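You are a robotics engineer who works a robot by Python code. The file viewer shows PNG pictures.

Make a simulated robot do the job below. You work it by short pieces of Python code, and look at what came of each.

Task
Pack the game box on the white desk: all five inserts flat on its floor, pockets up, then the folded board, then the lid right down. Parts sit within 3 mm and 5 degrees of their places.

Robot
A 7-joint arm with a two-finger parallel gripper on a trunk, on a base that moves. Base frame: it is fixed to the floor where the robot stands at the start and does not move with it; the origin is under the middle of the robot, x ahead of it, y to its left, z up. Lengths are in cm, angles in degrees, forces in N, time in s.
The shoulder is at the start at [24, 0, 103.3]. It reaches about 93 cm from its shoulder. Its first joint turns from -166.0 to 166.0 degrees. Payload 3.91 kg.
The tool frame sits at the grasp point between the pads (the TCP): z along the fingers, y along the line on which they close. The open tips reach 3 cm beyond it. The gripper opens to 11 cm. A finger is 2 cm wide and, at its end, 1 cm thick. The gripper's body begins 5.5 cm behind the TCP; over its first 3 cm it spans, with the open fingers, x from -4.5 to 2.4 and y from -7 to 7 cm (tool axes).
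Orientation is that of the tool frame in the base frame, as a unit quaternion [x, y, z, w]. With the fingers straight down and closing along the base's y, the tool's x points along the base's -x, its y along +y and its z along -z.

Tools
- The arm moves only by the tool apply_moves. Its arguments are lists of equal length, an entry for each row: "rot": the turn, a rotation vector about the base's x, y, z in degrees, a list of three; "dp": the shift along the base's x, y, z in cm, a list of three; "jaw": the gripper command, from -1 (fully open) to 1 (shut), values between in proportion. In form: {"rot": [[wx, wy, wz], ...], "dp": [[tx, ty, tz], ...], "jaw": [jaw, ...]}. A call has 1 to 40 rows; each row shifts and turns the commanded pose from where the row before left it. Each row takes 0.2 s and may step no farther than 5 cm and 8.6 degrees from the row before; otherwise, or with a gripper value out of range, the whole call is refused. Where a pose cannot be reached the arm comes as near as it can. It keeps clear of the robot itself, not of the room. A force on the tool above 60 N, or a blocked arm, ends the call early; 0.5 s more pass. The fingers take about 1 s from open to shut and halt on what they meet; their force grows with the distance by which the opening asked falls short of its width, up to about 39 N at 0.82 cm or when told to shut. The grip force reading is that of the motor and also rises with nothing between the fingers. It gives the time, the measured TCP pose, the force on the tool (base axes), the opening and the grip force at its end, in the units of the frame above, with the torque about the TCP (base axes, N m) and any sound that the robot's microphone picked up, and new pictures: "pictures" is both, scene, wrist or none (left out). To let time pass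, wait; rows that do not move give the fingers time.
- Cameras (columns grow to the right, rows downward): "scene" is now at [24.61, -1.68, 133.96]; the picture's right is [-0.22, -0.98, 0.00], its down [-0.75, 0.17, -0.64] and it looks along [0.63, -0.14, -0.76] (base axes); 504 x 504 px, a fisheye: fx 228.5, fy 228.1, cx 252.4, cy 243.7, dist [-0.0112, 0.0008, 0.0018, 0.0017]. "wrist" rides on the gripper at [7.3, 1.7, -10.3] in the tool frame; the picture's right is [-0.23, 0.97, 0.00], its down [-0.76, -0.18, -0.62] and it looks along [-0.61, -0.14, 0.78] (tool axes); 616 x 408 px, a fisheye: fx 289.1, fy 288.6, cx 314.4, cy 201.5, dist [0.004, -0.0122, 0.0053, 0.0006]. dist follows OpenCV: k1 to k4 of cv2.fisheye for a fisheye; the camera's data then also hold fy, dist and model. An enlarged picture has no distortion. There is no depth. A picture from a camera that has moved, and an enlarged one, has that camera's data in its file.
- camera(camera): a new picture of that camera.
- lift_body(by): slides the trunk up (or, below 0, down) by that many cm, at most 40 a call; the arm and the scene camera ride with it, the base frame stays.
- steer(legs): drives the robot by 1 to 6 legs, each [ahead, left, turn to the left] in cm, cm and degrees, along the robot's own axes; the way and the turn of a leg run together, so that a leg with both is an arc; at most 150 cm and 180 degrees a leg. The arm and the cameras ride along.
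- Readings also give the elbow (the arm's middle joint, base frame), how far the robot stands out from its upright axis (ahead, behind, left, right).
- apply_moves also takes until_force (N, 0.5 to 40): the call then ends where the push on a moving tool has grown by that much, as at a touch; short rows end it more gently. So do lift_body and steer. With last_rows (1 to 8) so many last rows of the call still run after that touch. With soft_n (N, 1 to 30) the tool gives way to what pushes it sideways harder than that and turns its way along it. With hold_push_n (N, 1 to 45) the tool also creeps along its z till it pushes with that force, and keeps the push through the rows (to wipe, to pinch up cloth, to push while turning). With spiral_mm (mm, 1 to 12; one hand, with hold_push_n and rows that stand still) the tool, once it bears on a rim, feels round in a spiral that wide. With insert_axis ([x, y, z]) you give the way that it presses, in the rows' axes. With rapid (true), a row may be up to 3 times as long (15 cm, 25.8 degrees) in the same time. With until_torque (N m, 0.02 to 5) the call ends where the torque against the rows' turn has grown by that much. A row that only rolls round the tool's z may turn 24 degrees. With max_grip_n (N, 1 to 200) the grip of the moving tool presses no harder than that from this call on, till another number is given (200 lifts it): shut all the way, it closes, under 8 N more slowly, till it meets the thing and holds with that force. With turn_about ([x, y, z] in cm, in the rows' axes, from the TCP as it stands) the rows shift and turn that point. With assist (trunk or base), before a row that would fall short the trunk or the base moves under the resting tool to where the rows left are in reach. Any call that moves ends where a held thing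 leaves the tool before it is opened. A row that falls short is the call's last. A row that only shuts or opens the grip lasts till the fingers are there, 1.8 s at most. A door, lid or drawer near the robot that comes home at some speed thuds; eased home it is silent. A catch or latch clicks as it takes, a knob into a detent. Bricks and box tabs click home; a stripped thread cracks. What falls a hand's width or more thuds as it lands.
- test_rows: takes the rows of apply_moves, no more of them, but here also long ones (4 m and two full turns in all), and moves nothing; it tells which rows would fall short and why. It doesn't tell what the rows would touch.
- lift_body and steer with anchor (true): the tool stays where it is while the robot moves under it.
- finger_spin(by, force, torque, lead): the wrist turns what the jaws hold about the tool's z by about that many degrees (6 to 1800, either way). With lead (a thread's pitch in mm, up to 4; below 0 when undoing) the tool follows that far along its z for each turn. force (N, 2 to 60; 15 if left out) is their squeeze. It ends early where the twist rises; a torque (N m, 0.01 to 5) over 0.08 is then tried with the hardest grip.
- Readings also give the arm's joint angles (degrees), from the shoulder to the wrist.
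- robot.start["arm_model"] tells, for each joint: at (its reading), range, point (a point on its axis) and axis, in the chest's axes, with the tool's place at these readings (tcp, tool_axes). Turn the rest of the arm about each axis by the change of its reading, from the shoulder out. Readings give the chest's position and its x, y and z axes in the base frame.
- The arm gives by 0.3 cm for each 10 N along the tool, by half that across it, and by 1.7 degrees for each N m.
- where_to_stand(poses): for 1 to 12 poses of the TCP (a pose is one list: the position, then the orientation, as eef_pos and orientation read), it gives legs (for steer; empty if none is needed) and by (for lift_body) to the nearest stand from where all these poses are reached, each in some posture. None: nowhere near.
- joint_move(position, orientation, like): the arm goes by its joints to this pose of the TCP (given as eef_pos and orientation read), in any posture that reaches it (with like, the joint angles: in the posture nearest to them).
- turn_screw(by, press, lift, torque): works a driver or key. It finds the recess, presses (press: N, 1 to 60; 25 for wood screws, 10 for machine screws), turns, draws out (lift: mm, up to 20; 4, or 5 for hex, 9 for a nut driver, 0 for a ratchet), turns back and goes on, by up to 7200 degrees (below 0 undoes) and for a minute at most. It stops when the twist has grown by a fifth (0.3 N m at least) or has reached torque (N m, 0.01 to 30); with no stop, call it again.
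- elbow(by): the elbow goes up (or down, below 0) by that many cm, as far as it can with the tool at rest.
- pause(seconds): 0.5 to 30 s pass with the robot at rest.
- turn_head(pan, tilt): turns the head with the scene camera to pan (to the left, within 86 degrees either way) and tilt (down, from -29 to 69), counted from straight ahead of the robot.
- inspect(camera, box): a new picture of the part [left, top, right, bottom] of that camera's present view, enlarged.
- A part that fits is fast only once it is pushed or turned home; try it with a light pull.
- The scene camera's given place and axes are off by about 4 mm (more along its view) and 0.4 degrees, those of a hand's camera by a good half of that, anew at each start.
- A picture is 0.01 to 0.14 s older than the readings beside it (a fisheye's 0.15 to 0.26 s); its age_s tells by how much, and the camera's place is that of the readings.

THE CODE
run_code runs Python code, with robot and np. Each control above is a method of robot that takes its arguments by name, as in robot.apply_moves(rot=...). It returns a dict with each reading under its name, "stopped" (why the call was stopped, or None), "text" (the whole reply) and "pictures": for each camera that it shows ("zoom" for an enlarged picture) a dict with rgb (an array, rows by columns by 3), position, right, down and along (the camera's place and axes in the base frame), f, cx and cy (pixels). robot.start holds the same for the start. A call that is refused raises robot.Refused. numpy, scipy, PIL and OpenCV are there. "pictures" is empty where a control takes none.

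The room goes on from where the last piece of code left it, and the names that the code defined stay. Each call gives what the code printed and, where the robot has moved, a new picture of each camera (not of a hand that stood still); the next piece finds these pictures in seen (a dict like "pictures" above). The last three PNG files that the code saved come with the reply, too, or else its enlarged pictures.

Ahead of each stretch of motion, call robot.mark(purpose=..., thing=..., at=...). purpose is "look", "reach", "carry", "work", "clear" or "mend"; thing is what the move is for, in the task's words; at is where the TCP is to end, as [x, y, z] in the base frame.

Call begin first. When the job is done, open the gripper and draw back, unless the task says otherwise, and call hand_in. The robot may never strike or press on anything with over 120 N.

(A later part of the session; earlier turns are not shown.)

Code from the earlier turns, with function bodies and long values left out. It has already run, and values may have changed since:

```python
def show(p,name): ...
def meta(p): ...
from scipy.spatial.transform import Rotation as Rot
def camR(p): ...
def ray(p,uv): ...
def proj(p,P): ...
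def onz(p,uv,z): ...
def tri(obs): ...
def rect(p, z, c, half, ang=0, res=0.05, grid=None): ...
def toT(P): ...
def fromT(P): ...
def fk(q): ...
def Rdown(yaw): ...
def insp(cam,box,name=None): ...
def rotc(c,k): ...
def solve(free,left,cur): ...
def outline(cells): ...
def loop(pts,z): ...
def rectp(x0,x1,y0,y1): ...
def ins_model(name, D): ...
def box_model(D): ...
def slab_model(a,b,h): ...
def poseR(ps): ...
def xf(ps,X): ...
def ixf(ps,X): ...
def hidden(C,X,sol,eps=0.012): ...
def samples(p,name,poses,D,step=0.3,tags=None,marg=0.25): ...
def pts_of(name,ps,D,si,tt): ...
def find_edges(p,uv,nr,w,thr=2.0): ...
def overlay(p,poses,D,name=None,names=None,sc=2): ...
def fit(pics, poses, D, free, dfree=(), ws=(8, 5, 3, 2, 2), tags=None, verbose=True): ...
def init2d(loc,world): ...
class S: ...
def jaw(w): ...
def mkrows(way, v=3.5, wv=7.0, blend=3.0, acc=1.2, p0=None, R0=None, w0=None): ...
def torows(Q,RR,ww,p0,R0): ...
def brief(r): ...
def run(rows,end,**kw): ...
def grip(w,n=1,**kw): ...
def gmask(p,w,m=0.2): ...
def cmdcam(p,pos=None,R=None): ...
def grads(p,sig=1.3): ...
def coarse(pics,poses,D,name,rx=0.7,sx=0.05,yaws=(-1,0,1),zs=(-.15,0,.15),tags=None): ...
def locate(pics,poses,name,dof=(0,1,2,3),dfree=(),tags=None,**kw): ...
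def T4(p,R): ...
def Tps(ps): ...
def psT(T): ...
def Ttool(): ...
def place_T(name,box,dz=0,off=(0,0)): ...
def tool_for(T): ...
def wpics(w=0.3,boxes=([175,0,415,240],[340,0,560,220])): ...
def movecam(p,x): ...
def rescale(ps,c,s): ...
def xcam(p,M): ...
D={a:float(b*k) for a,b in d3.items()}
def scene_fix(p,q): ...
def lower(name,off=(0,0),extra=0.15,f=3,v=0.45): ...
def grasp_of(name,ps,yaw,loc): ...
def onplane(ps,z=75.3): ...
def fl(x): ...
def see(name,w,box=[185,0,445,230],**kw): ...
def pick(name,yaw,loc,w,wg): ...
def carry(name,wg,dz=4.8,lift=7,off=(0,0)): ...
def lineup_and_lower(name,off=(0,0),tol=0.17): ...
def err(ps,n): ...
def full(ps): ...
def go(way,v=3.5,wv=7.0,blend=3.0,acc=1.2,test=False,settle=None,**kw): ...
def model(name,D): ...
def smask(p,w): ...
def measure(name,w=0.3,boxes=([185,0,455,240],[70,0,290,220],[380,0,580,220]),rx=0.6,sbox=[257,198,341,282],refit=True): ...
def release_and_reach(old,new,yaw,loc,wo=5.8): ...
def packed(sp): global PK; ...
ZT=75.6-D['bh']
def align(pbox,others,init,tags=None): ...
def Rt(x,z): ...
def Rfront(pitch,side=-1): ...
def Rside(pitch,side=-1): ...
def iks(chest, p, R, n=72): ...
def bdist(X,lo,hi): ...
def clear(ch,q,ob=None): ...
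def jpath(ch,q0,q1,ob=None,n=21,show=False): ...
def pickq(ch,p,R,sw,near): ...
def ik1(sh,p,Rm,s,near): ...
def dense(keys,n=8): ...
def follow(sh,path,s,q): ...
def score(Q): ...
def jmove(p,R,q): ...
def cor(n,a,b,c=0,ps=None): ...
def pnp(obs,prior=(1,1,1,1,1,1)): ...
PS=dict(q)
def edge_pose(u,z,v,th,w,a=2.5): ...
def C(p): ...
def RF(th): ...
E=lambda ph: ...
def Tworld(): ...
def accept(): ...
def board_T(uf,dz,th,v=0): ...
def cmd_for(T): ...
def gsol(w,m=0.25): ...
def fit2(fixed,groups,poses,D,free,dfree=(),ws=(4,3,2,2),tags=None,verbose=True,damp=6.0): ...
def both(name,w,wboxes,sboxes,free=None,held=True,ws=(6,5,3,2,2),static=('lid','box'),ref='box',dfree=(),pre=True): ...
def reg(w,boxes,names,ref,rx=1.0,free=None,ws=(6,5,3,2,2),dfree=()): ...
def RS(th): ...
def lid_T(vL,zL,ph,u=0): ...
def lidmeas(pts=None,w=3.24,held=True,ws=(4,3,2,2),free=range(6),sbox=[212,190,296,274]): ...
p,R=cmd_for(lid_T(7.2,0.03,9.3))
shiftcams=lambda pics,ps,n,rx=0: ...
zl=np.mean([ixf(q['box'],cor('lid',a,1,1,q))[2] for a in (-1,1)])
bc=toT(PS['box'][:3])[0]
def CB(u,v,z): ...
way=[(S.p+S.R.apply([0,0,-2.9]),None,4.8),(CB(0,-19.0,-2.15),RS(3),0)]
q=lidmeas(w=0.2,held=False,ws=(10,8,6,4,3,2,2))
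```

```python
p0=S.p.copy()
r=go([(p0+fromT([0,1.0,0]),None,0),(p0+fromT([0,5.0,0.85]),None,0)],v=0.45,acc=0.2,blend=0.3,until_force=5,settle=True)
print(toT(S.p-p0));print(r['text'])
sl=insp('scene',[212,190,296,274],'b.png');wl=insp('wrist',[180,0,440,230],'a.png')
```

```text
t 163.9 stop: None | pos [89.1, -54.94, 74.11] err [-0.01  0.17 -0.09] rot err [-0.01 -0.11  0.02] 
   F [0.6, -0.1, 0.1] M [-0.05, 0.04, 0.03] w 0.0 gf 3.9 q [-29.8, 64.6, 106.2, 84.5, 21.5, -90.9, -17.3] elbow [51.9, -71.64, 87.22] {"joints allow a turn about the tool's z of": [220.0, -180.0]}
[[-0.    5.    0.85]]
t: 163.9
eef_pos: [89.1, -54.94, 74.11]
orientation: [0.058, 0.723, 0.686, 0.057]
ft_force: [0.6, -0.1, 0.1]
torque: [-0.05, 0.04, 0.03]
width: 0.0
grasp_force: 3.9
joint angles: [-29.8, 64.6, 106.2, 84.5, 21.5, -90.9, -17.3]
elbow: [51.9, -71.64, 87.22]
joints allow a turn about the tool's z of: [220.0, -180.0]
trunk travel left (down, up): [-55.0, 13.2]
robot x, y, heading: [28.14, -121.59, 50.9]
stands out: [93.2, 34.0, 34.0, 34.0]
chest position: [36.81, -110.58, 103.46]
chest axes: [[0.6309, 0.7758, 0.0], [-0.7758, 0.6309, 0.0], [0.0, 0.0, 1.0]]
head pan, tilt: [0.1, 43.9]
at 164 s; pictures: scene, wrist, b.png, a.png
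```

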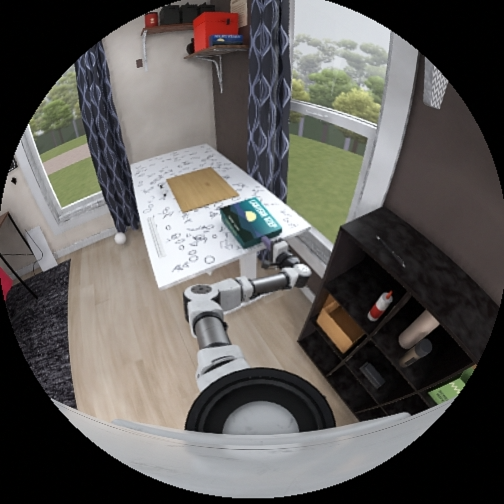

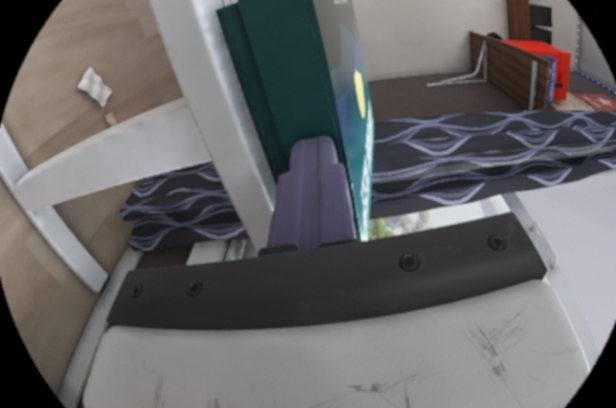

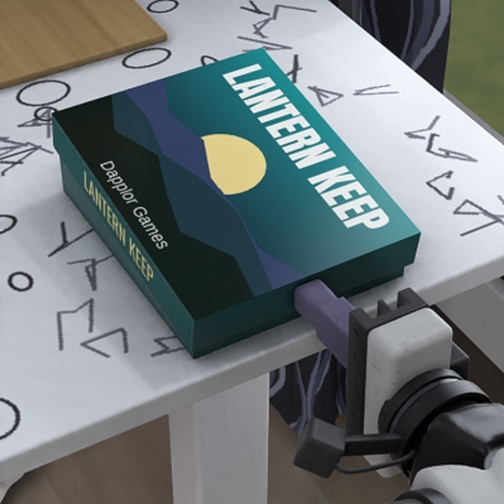

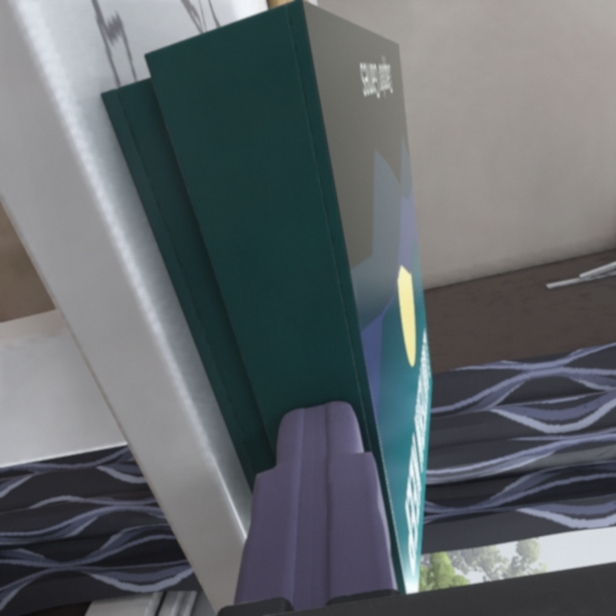

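```python
PS['lid']=psT(lid_T(10.8,0,8))
r=lidmeas()
print(r)
print(S.p,S.w)
import inspect as _i
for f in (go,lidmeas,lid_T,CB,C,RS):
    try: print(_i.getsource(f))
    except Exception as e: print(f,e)
```

```text
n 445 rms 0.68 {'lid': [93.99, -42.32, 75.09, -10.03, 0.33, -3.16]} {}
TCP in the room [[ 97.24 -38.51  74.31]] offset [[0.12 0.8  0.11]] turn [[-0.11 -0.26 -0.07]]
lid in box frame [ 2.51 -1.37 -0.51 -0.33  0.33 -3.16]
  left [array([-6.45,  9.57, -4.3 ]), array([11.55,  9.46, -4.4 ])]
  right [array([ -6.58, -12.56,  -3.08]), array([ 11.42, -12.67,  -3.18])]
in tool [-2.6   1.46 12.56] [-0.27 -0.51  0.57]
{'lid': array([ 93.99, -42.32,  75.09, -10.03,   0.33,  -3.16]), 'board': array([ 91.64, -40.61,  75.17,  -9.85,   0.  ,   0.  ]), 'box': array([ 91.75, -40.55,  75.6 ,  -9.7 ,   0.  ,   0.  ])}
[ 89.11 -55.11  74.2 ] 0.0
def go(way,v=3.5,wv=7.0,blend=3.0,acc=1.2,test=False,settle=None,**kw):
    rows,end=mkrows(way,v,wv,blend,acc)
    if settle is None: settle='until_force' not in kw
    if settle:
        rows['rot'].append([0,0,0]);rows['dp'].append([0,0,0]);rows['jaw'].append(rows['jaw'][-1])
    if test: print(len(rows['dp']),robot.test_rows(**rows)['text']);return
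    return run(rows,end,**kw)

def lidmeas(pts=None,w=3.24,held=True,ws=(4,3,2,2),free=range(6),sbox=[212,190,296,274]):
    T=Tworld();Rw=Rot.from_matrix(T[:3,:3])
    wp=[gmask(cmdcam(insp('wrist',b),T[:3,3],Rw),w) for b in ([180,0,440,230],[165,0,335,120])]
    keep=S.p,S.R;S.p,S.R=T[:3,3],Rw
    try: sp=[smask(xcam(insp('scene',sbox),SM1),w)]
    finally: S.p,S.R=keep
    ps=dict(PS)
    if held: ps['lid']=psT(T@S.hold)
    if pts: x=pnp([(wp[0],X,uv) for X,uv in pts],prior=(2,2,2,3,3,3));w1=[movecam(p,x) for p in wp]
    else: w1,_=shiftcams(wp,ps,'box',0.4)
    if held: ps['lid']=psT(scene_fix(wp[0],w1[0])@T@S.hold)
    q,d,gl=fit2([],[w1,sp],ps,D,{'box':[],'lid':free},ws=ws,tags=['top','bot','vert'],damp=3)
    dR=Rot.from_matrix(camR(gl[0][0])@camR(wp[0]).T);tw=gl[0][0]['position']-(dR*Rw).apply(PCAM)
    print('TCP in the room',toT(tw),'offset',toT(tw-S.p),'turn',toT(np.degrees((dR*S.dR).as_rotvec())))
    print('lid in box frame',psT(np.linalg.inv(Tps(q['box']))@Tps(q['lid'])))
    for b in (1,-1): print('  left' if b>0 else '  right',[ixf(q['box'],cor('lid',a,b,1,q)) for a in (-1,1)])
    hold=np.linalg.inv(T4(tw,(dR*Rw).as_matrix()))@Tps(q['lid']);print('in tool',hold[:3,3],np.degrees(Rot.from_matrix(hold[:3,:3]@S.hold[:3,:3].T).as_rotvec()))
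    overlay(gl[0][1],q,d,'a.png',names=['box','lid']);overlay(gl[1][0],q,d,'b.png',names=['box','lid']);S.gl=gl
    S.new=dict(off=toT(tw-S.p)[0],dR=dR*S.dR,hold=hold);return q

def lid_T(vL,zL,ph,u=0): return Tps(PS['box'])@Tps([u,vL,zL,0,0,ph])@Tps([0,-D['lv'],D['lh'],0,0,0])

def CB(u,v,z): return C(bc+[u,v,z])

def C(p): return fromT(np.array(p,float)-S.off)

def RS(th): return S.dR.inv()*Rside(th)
at 164 s; pictures: a.png, b.png
```

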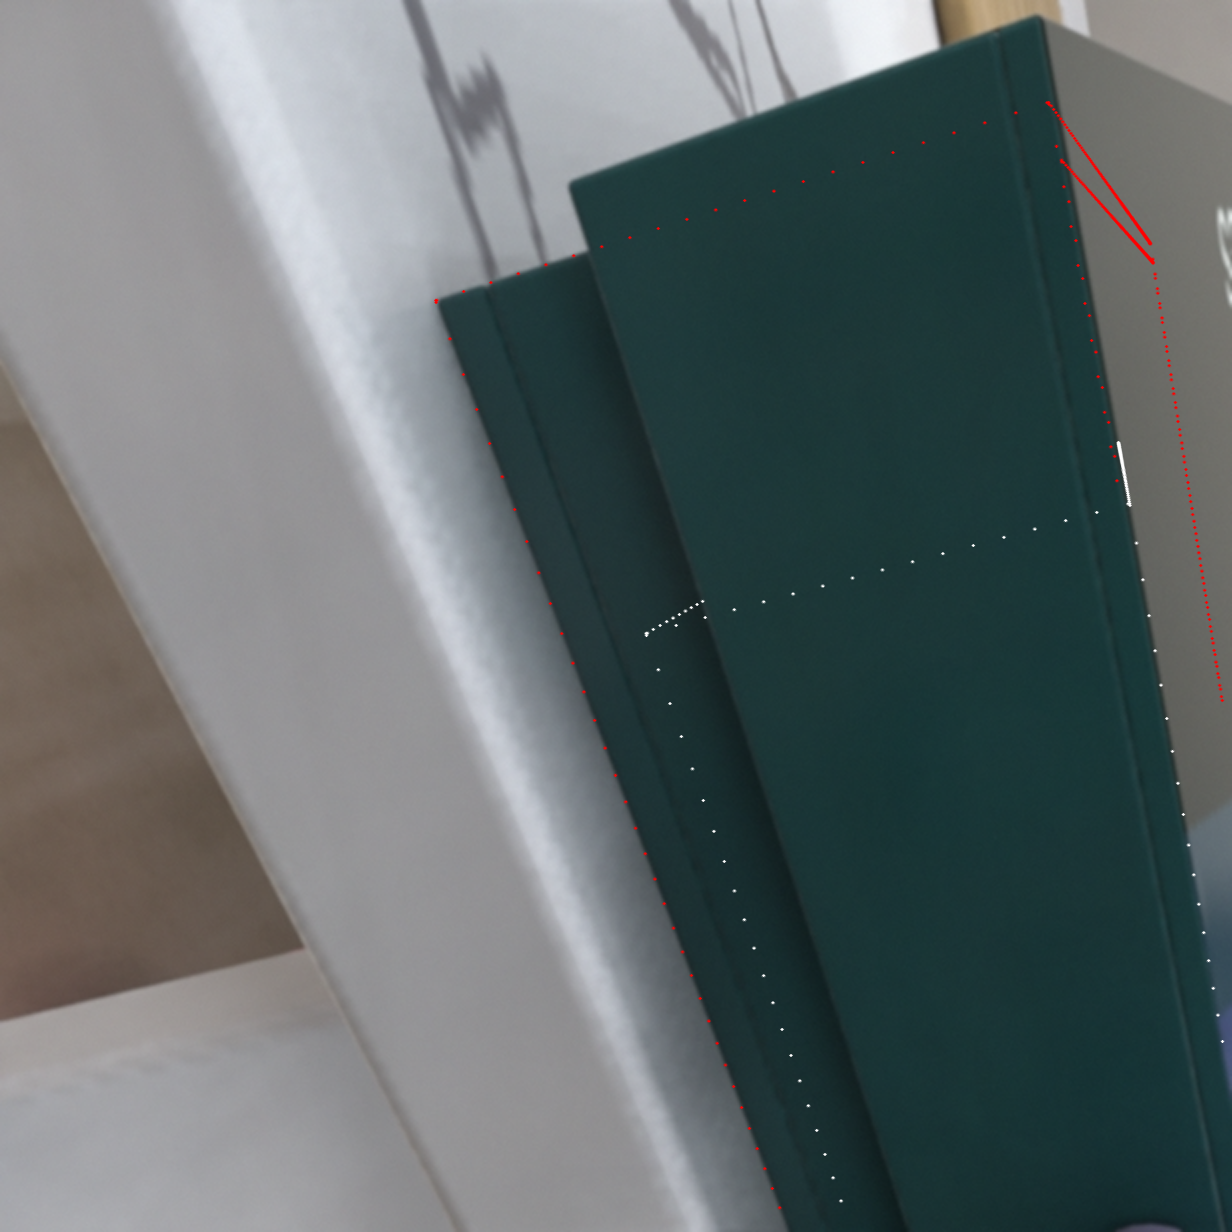

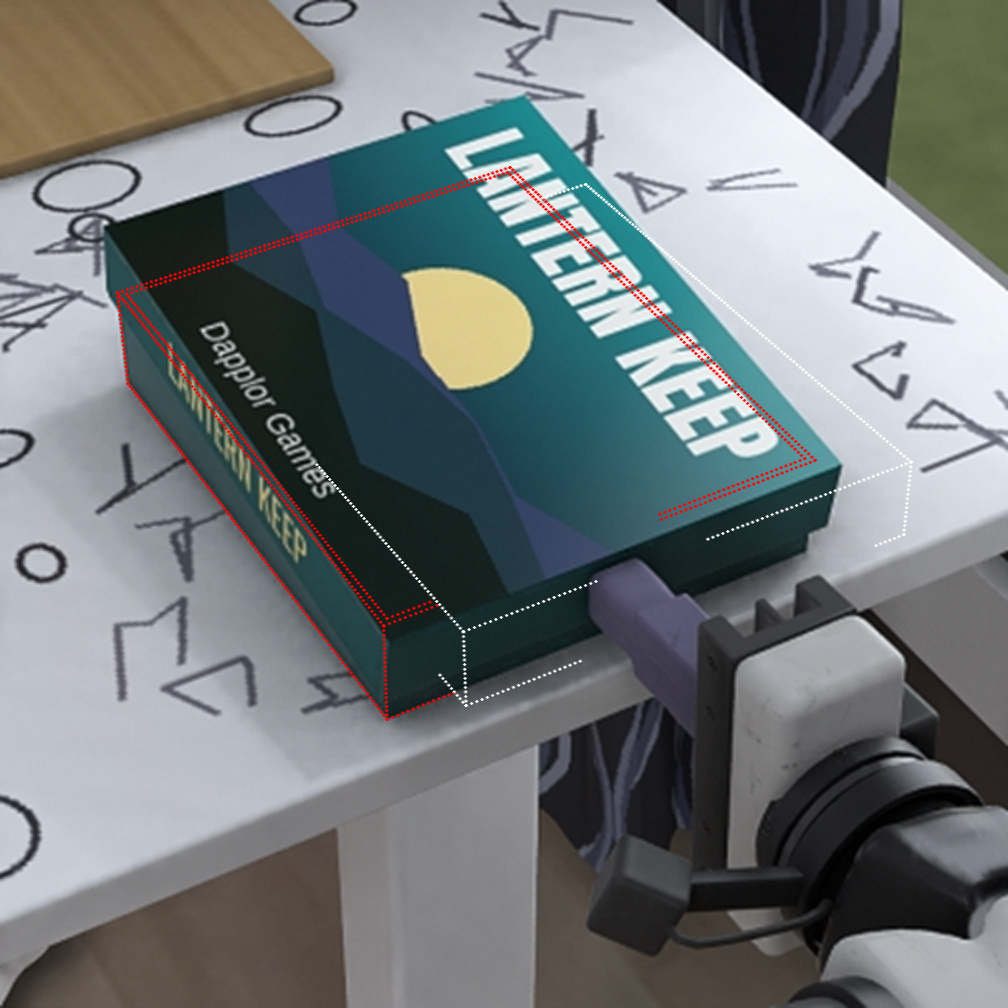

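```python
PS['lid']=psT(lid_T(10.8,0,8))
r=lidmeas(w=0.2,held=False)
print(D)
```

```text
n 881 rms 0.33 {'lid': [91.74, -41.11, 77.26, -9.56, 0.05, 8.0]} {}
TCP in the room [[ 97.23 -38.6   74.33]] offset [[0.11 0.71 0.13]] turn [[-0.02 -0.33 -0.31]]
lid in box frame [ 0.08 -0.55  1.66  0.14  0.05  8.  ]
  left [array([-8.95, 10.85, -0.  ]), array([ 9.05, 10.89, -0.02])]
  right [array([ -8.9 , -11.09,  -3.09]), array([  9.1 , -11.05,  -3.1 ])]
in tool [-0.15  3.63 13.37] [-11.33   0.14   0.33]
{'P': 4.14, 'g': 0.06009621387898945, 't': 0.27107939701744443, 'td': 0.28120256943546706, 'h': 2.9158384345243036, 'bu': 8.610902862835141, 'bv': 10.69183077727587, 'bt': 0.26096428015074447, 'bh': 4.340212753572656, 'fl': 0.40639123171157543, 'ku': 2.0733545799385555, 'kv': 0.0, 'ks': 1.9824990324609917, 'kh': 3.4154591732728776, 'kt': 0.14785714285714283, 'lu': 9.0, 'lv': 11.08, 'lh': 3.24, 'ou': 8.0, 'ov': 10.08, 'oh': 0.6}
at 164 s; pictures: a.png, b.png
```

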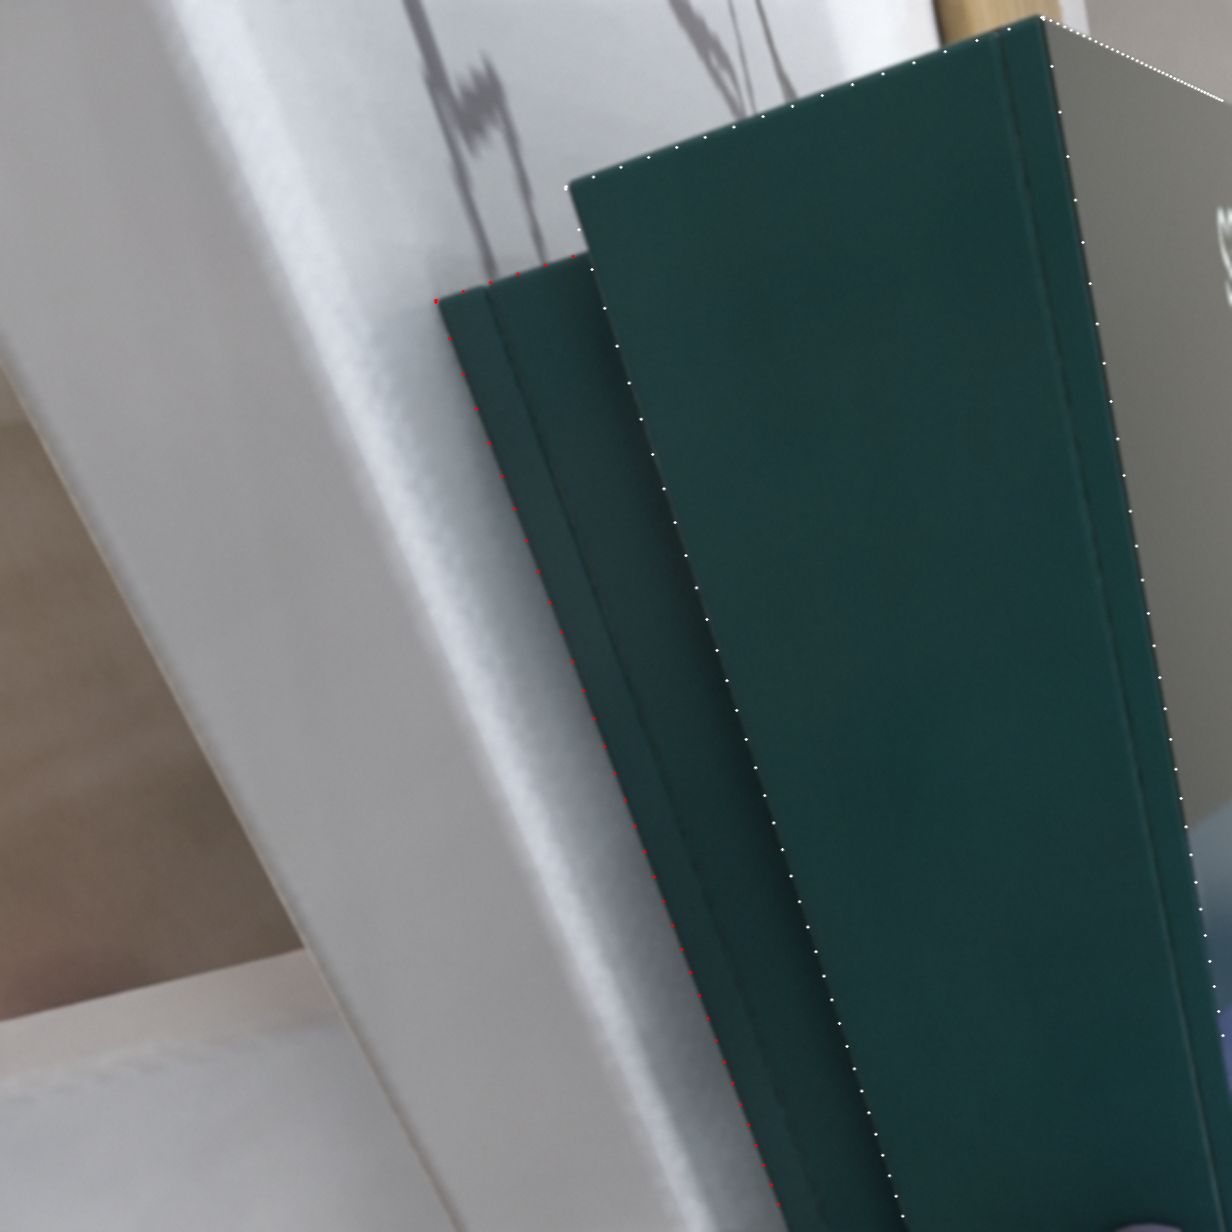

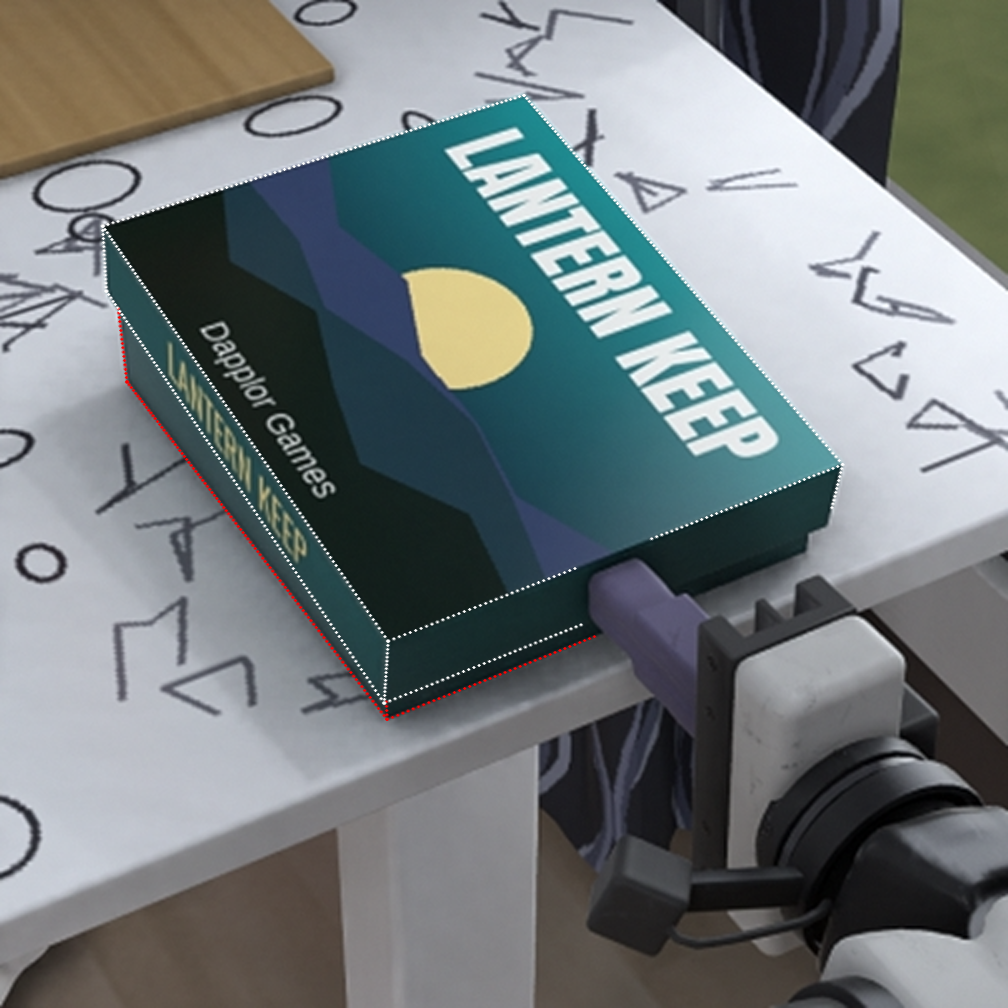

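```python
tgt=S.p+fromT(np.array([0,0.3,0.3])).ravel()
robot.mark(purpose="work",thing="lid",at=fl(tgt))
r=go([(tgt,None,0)],v=0.15,acc=0.15,until_force=8)
print(r['text'] if r else None)
p=insp('scene',[212,190,296,274],'a.png')
```

```text
t 165.1 stop: None | pos [89.15, -54.76, 74.52] err [-0.01  0.06  0.02] rot err [-0.01 -0.11  0.02] 
   F [0.8, -0.4, 0.1] M [-0.03, 0.0, -0.02] w 0.0 gf 3.3 q [-29.9, 64.8, 105.9, 84.4, 21.3, -90.6, -17.0] elbow [51.75, -71.6, 87.25] {"joints allow a turn about the tool's z of": [220.0, -180.0]}
t: 165.1
eef_pos: [89.15, -54.76, 74.52]
orientation: [0.058, 0.723, 0.686, 0.057]
ft_force: [0.8, -0.4, 0.1]
torque: [-0.03, 0.0, -0.02]
width: 0.0
grasp_force: 3.3
joint angles: [-29.9, 64.8, 105.9, 84.4, 21.3, -90.6, -17.0]
elbow: [51.75, -71.6, 87.25]
joints allow a turn about the tool's z of: [220.0, -180.0]
trunk travel left (down, up): [-55.0, 13.2]
robot x, y, heading: [28.14, -121.59, 50.9]
stands out: [93.4, 34.0, 34.0, 34.0]
chest position: [36.81, -110.58, 103.46]
chest axes: [[0.6309, 0.7758, 0.0], [-0.7758, 0.6309, 0.0], [0.0, 0.0, 1.0]]
head pan, tilt: [0.1, 43.9]
at 165 s; pictures: scene, wrist, a.png
```

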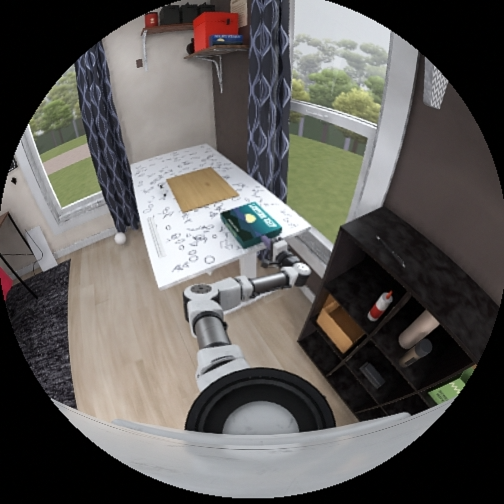

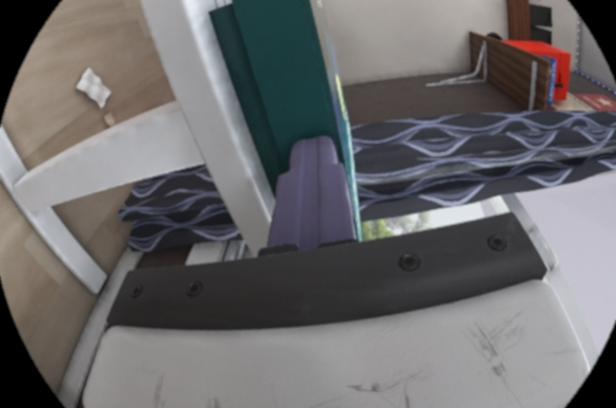

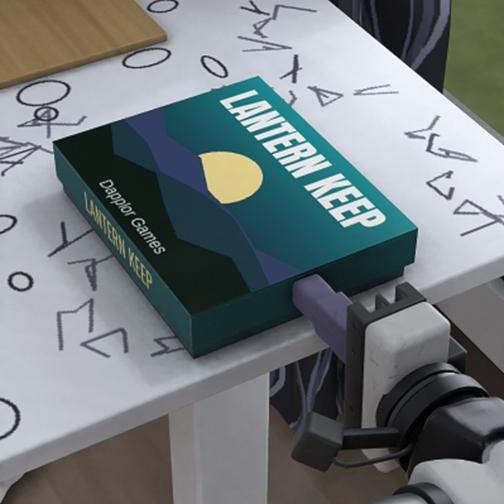

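```python
PS['lid']=psT(lid_T(11.08,-2.97,0))
r=lidmeas(w=0.2,held=False)
p=insp('wrist',[180,0,440,230],'c.png')
```

```text
n 891 rms 0.27 {'lid': [91.84, -40.64, 75.85, -9.71, 0.15, -0.01]} {}
TCP in the room [[ 97.27 -38.36  74.62]] offset [[0.15 0.65 0.12]] turn [[-0.11 -0.3  -0.18]]
lid in box frame [ 0.1  -0.08  0.25 -0.01  0.15 -0.01]
  left [array([-8.91, 11.01, -2.97]), array([ 9.09, 11.  , -3.01])]
  right [array([ -8.91, -11.15,  -2.96]), array([  9.09, -11.16,  -3.01])]
in tool [-0.15  1.98 13.69] [-3.42 -0.09  0.41]
at 165 s; pictures: a.png, b.png, c.png
```

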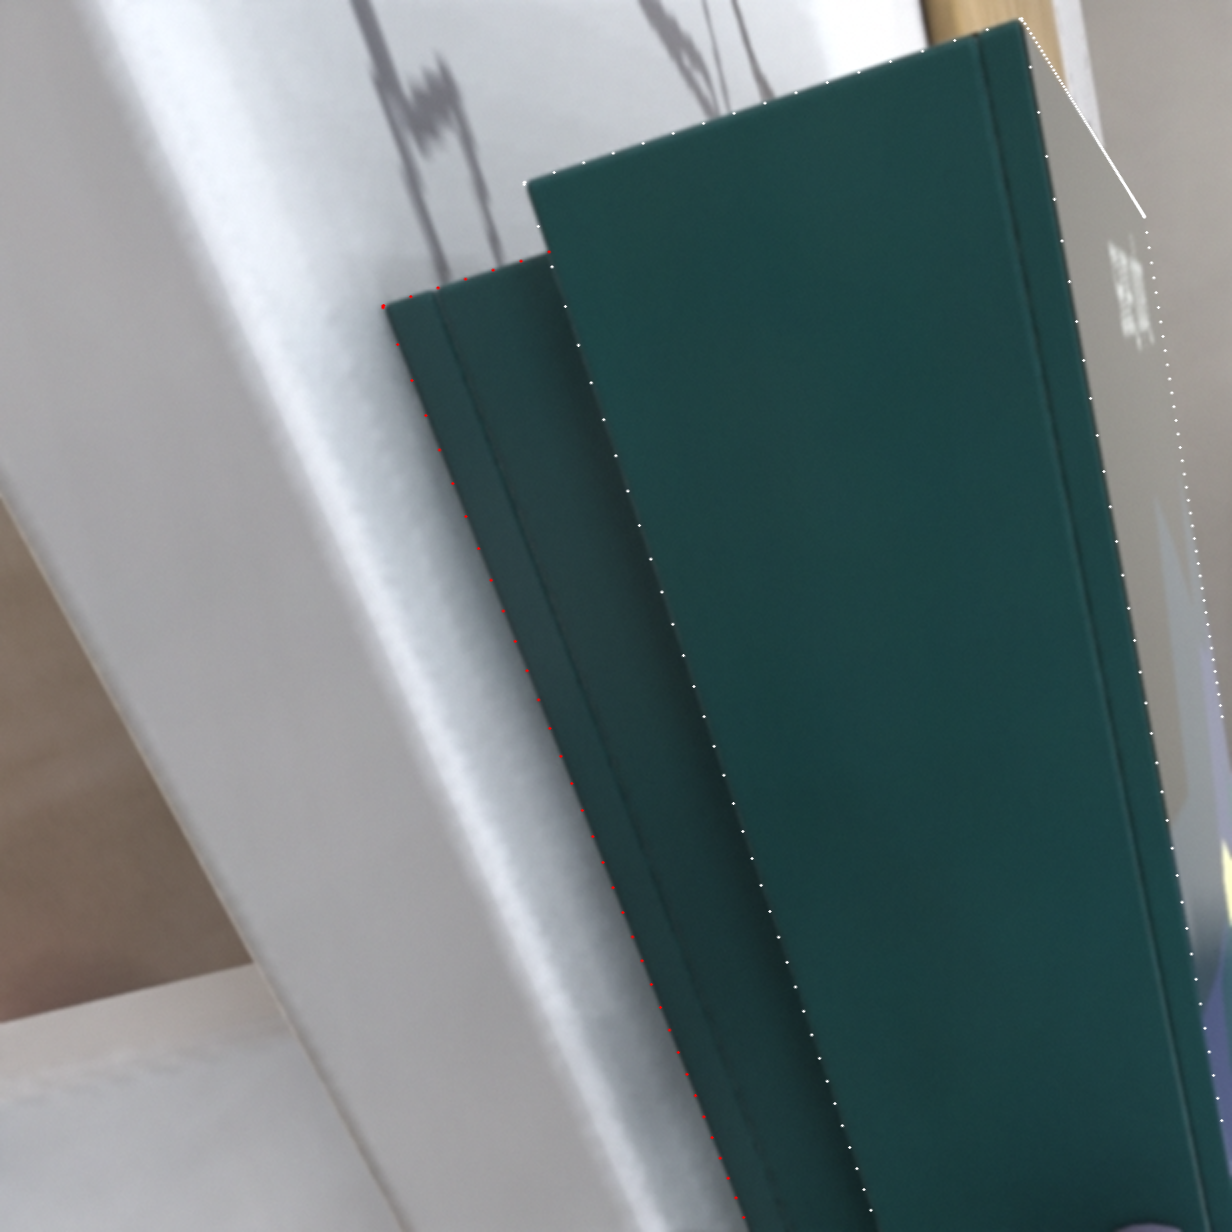

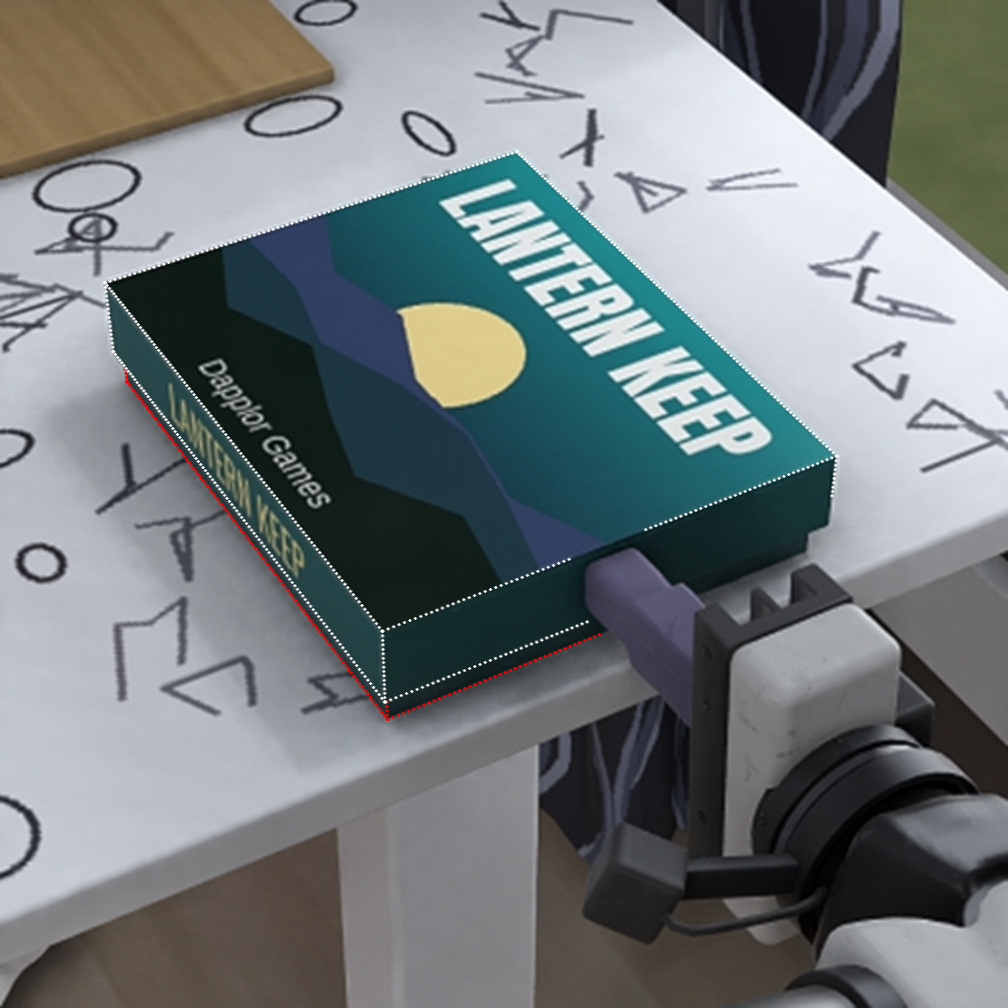

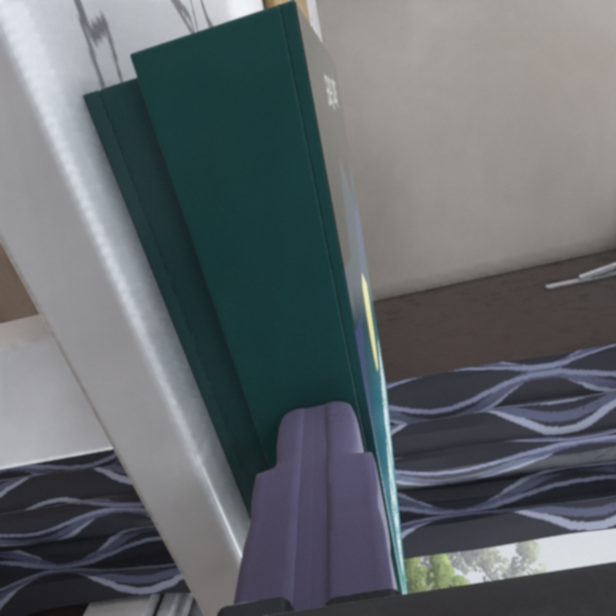

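```python
way=[(CB(0,-14.7,-0.6),RS(3),0),(CB(0,-14.7,2.8),RS(10),0),(CB(0,-11.0,6.2),RS(24),0),(CB(0,-3.0,5.2),RS(46),0),(CB(0,-1.5,3.9),RS(50),0)]
go(way,test=True,blend=1.5)
rows,end=mkrows(way,3.5,7.0,1.5,1.2)
p=np.array(S.p,float);R=S.R
for dp,rv in zip(rows['dp'],rows['rot']):
    p=p+dp;R=Rot.from_rotvec(np.radians(rv))*R
    Rw=S.dR*R
    f=lambda x:np.round(toT(p+Rw.apply(x)).ravel()+S.off-bc,1)
    lo=lambda a,b:min((f(a),f(b)),key=lambda z:z[2])
    print(lo([0,1,3],[0,-1,3]),lo([0,7,-5.5],[0,-7,-5.5]))
```

```text
11 every row is in reach
[  0.  -11.4  -1.9] [  0.  -20.2  -7.4]
[ -0.  -11.8  -0.5] [ -0.  -20.9  -5.6]
[  0.  -11.4   1.6] [  0.  -21.   -2.5]
[-0.  -9.9  3. ] [ -0.  -19.9   0. ]
[ 0.  -8.2  3.9] [  0.  -18.4   2.1]
[ 0.  -6.   3.4] [  0.  -16.4   2.8]
[ 0.  -3.9  2.9] [  0.  -14.3   3.5]
[ 0.  -2.   2.4] [  0.  -12.2   4.1]
[ 0.  -0.8  1.4] [  0.  -10.9   3.8]
[ 0.  -0.3  1. ] [  0.  -10.4   3.6]
at 165 s; pictures: scene, wrist
```

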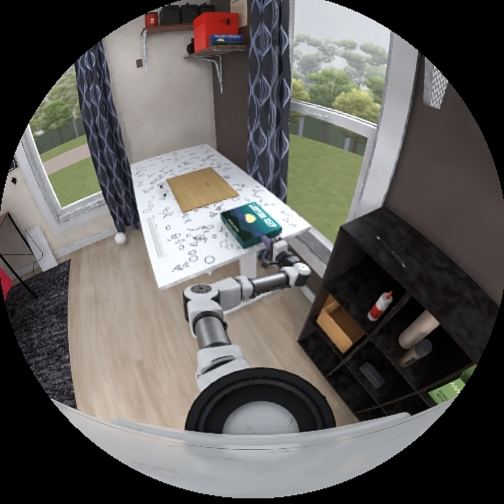

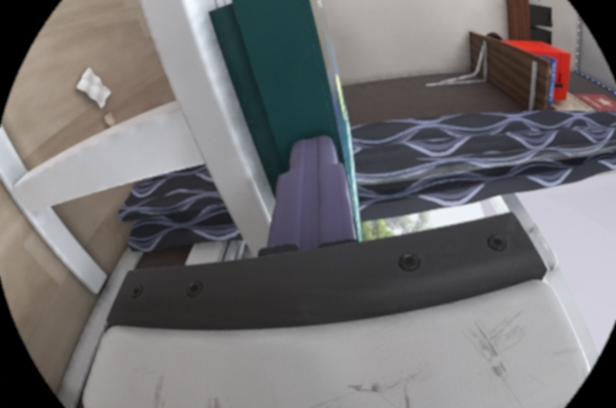

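```python
way=[(CB(0,-15.0,-0.6),RS(3),0),(CB(0,-15.0,2.8),RS(10),0),(CB(0,-11.0,6.0),RS(24),0),(CB(0,-3.0,5.2),RS(46),0),(CB(0,-1.5,3.9),RS(50),0)]
robot.mark(purpose="reach",thing="lid",at=fl(way[-1][0]))
r=go(way,blend=1.5,settle=False)
if not r['stopped']:
    robot.mark(purpose="work",thing="lid",at=fl(CB(0,-1.5,2.6)))
    r=go([(CB(0,-1.5,2.2),RS(50),0)],v=0.25,acc=0.25,until_force=8)
    print(toT(np.array(r['eef_pos'])).ravel()+S.off-bc)
    print(r['text'])
p=insp('scene',[212,190,296,274],'a.png')
```

```text
t 167.5 stop: None | pos [91.22, -42.66, 79.42] err [0.01 0.13 0.02] rot err [ 0.13 -0.21 -0.02] 
   F [0.3, -0.4, 0.6] M [0.02, 0.01, -0.02] w 0.0 gf 3.6 q [-23.7, 74.0, 76.2, 58.8, -33.1, -74.8, 23.7] elbow [55.94, -70.15, 94.47] {"joints allow a turn about the tool's z of": [160.0, -220.0]}
STOPPED stopped in row 8: the force on the tool changed by as much as was asked; the commanded pose now lies on the row's line, as far along as the tool got aim was [ 91.21 -42.79  77.7 ]
t 169.5 stop: stopped in row 8: the force on the tool changed by as much as was asked; the commanded pose now lies on the row's line, as far along as the tool got | pos [91.12, -42.8, 78.55] err [0. 0. 0.] rot err [ 0.49 -0.2  -0.13] 
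   F [-0.1, 0.8, 3.2] M [0.07, -0.03, -0.02] w 0.0 gf 3.7 q [-23.6, 73.2, 76.5, 58.5, -32.0, -74.1, 23.2] elbow [55.98, -70.3, 93.75] {"joints allow a turn about the tool's z of": [160.0, -220.0], 'stopped in row 8': "the force on the tool changed by as much as was asked; the commanded pose now lies on the row's line, as far along as the tool got"}
[-0.09 -1.52  3.05]
t: 169.5
eef_pos: [91.12, -42.8, 78.55]
orientation: [0.077, 0.935, 0.345, 0.03]
ft_force: [-0.1, 0.8, 3.2]
torque: [0.07, -0.03, -0.02]
width: 0.0
grasp_force: 3.7
joint angles: [-23.6, 73.2, 76.5, 58.5, -32.0, -74.1, 23.2]
elbow: [55.98, -70.3, 93.75]
joints allow a turn about the tool's z of: [160.0, -220.0]
trunk travel left (down, up): [-55.1, 13.1]
robot x, y, heading: [28.14, -121.59, 50.9]
stands out: [103.6, 34.0, 34.0, 34.0]
chest position: [36.96, -110.62, 103.59]
chest axes: [[0.631, 0.7758, 0.0004], [-0.7758, 0.631, 0.0], [-0.0002, -0.0003, 1.0]]
head pan, tilt: [0.1, 43.9]
stopped in row 8: the force on the tool changed by as much as was asked; the commanded pose now lies on the row's line, as far along as the tool got
at 170 s; pictures: scene, wrist, a.png
```

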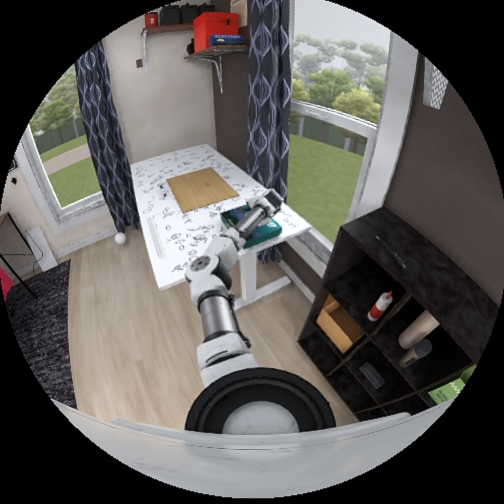

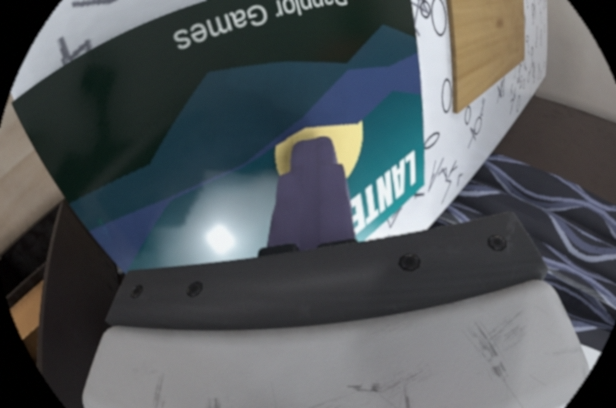

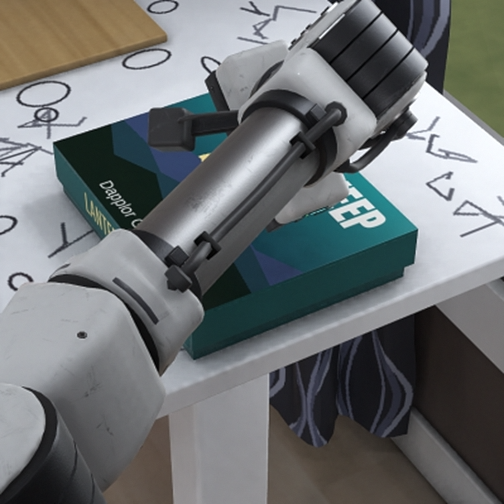

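```python
way=[(CB(0,-4.5,8.0),RS(47),0),(CB(-1,-14,11.0),RS(33),5),(CB(-2,-24,11),RS(20),11)]
rows,end=mkrows(way,3.5,7.0,3.0,1.2)
t=robot.test_rows(**rows)['text'];print(t)
if 'every row is in reach' in t:
    robot.mark(purpose="clear",thing="lid",at=fl(way[-1][0]))
    r=go(way)
    p=insp('scene',[212,190,296,274],'a.png')
    p=insp('scene',[120,130,320,300],'b.png')
```

```text
every row is in reach
t 172.1 stop: None | pos [85.59, -64.67, 86.29] err [ 0.14 -0.04 -0.21] rot err [ 0.06 -0.09 -0.26] 
   F [0.5, -0.4, 0.3] M [-0.01, -0.01, 0.0] w 10.95 gf 0.1 q [-35.1, 71.7, 94.5, 114.8, -1.4, -109.4, -3.2] elbow [49.11, -68.78, 92.33] {"joints allow a turn about the tool's z of": [220.0, -220.0]}
at 172 s; pictures: scene, wrist, a.png, b.png
```

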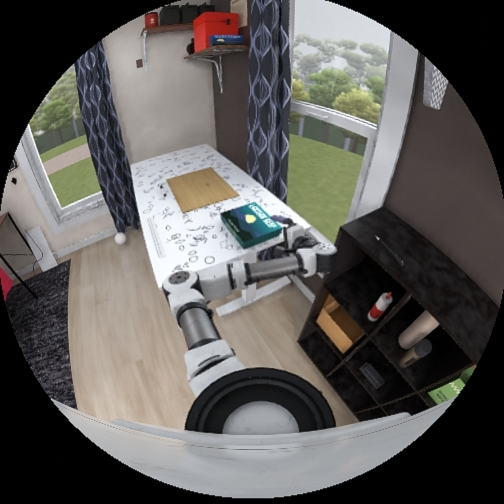

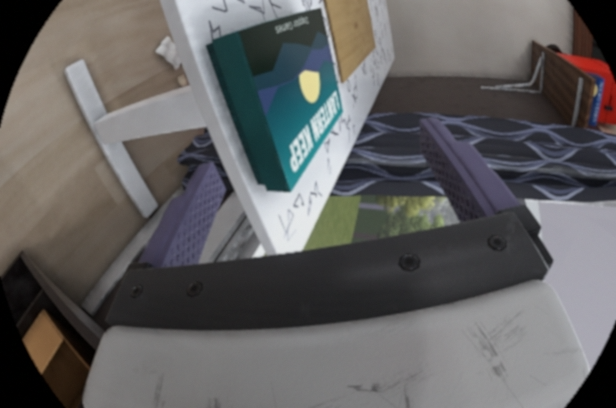

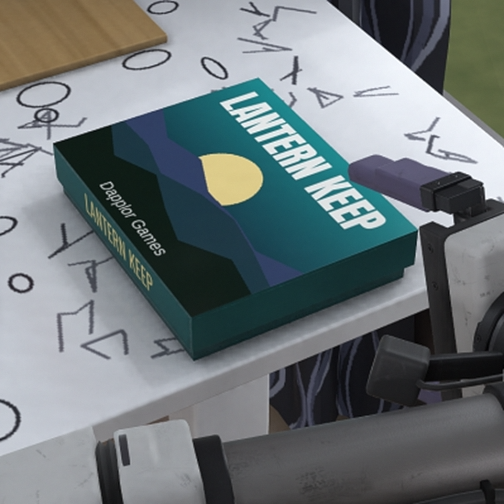

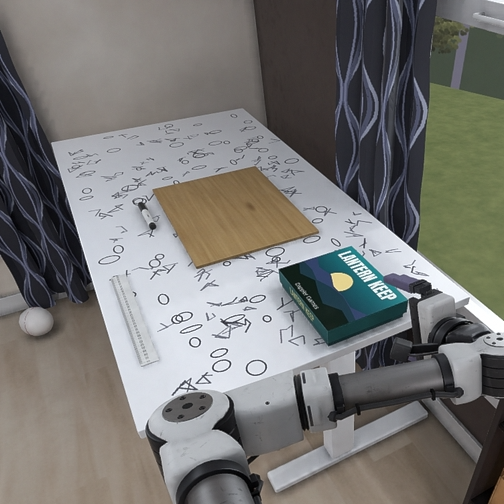

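Request:
hand_in()

```text
Handed in.
```

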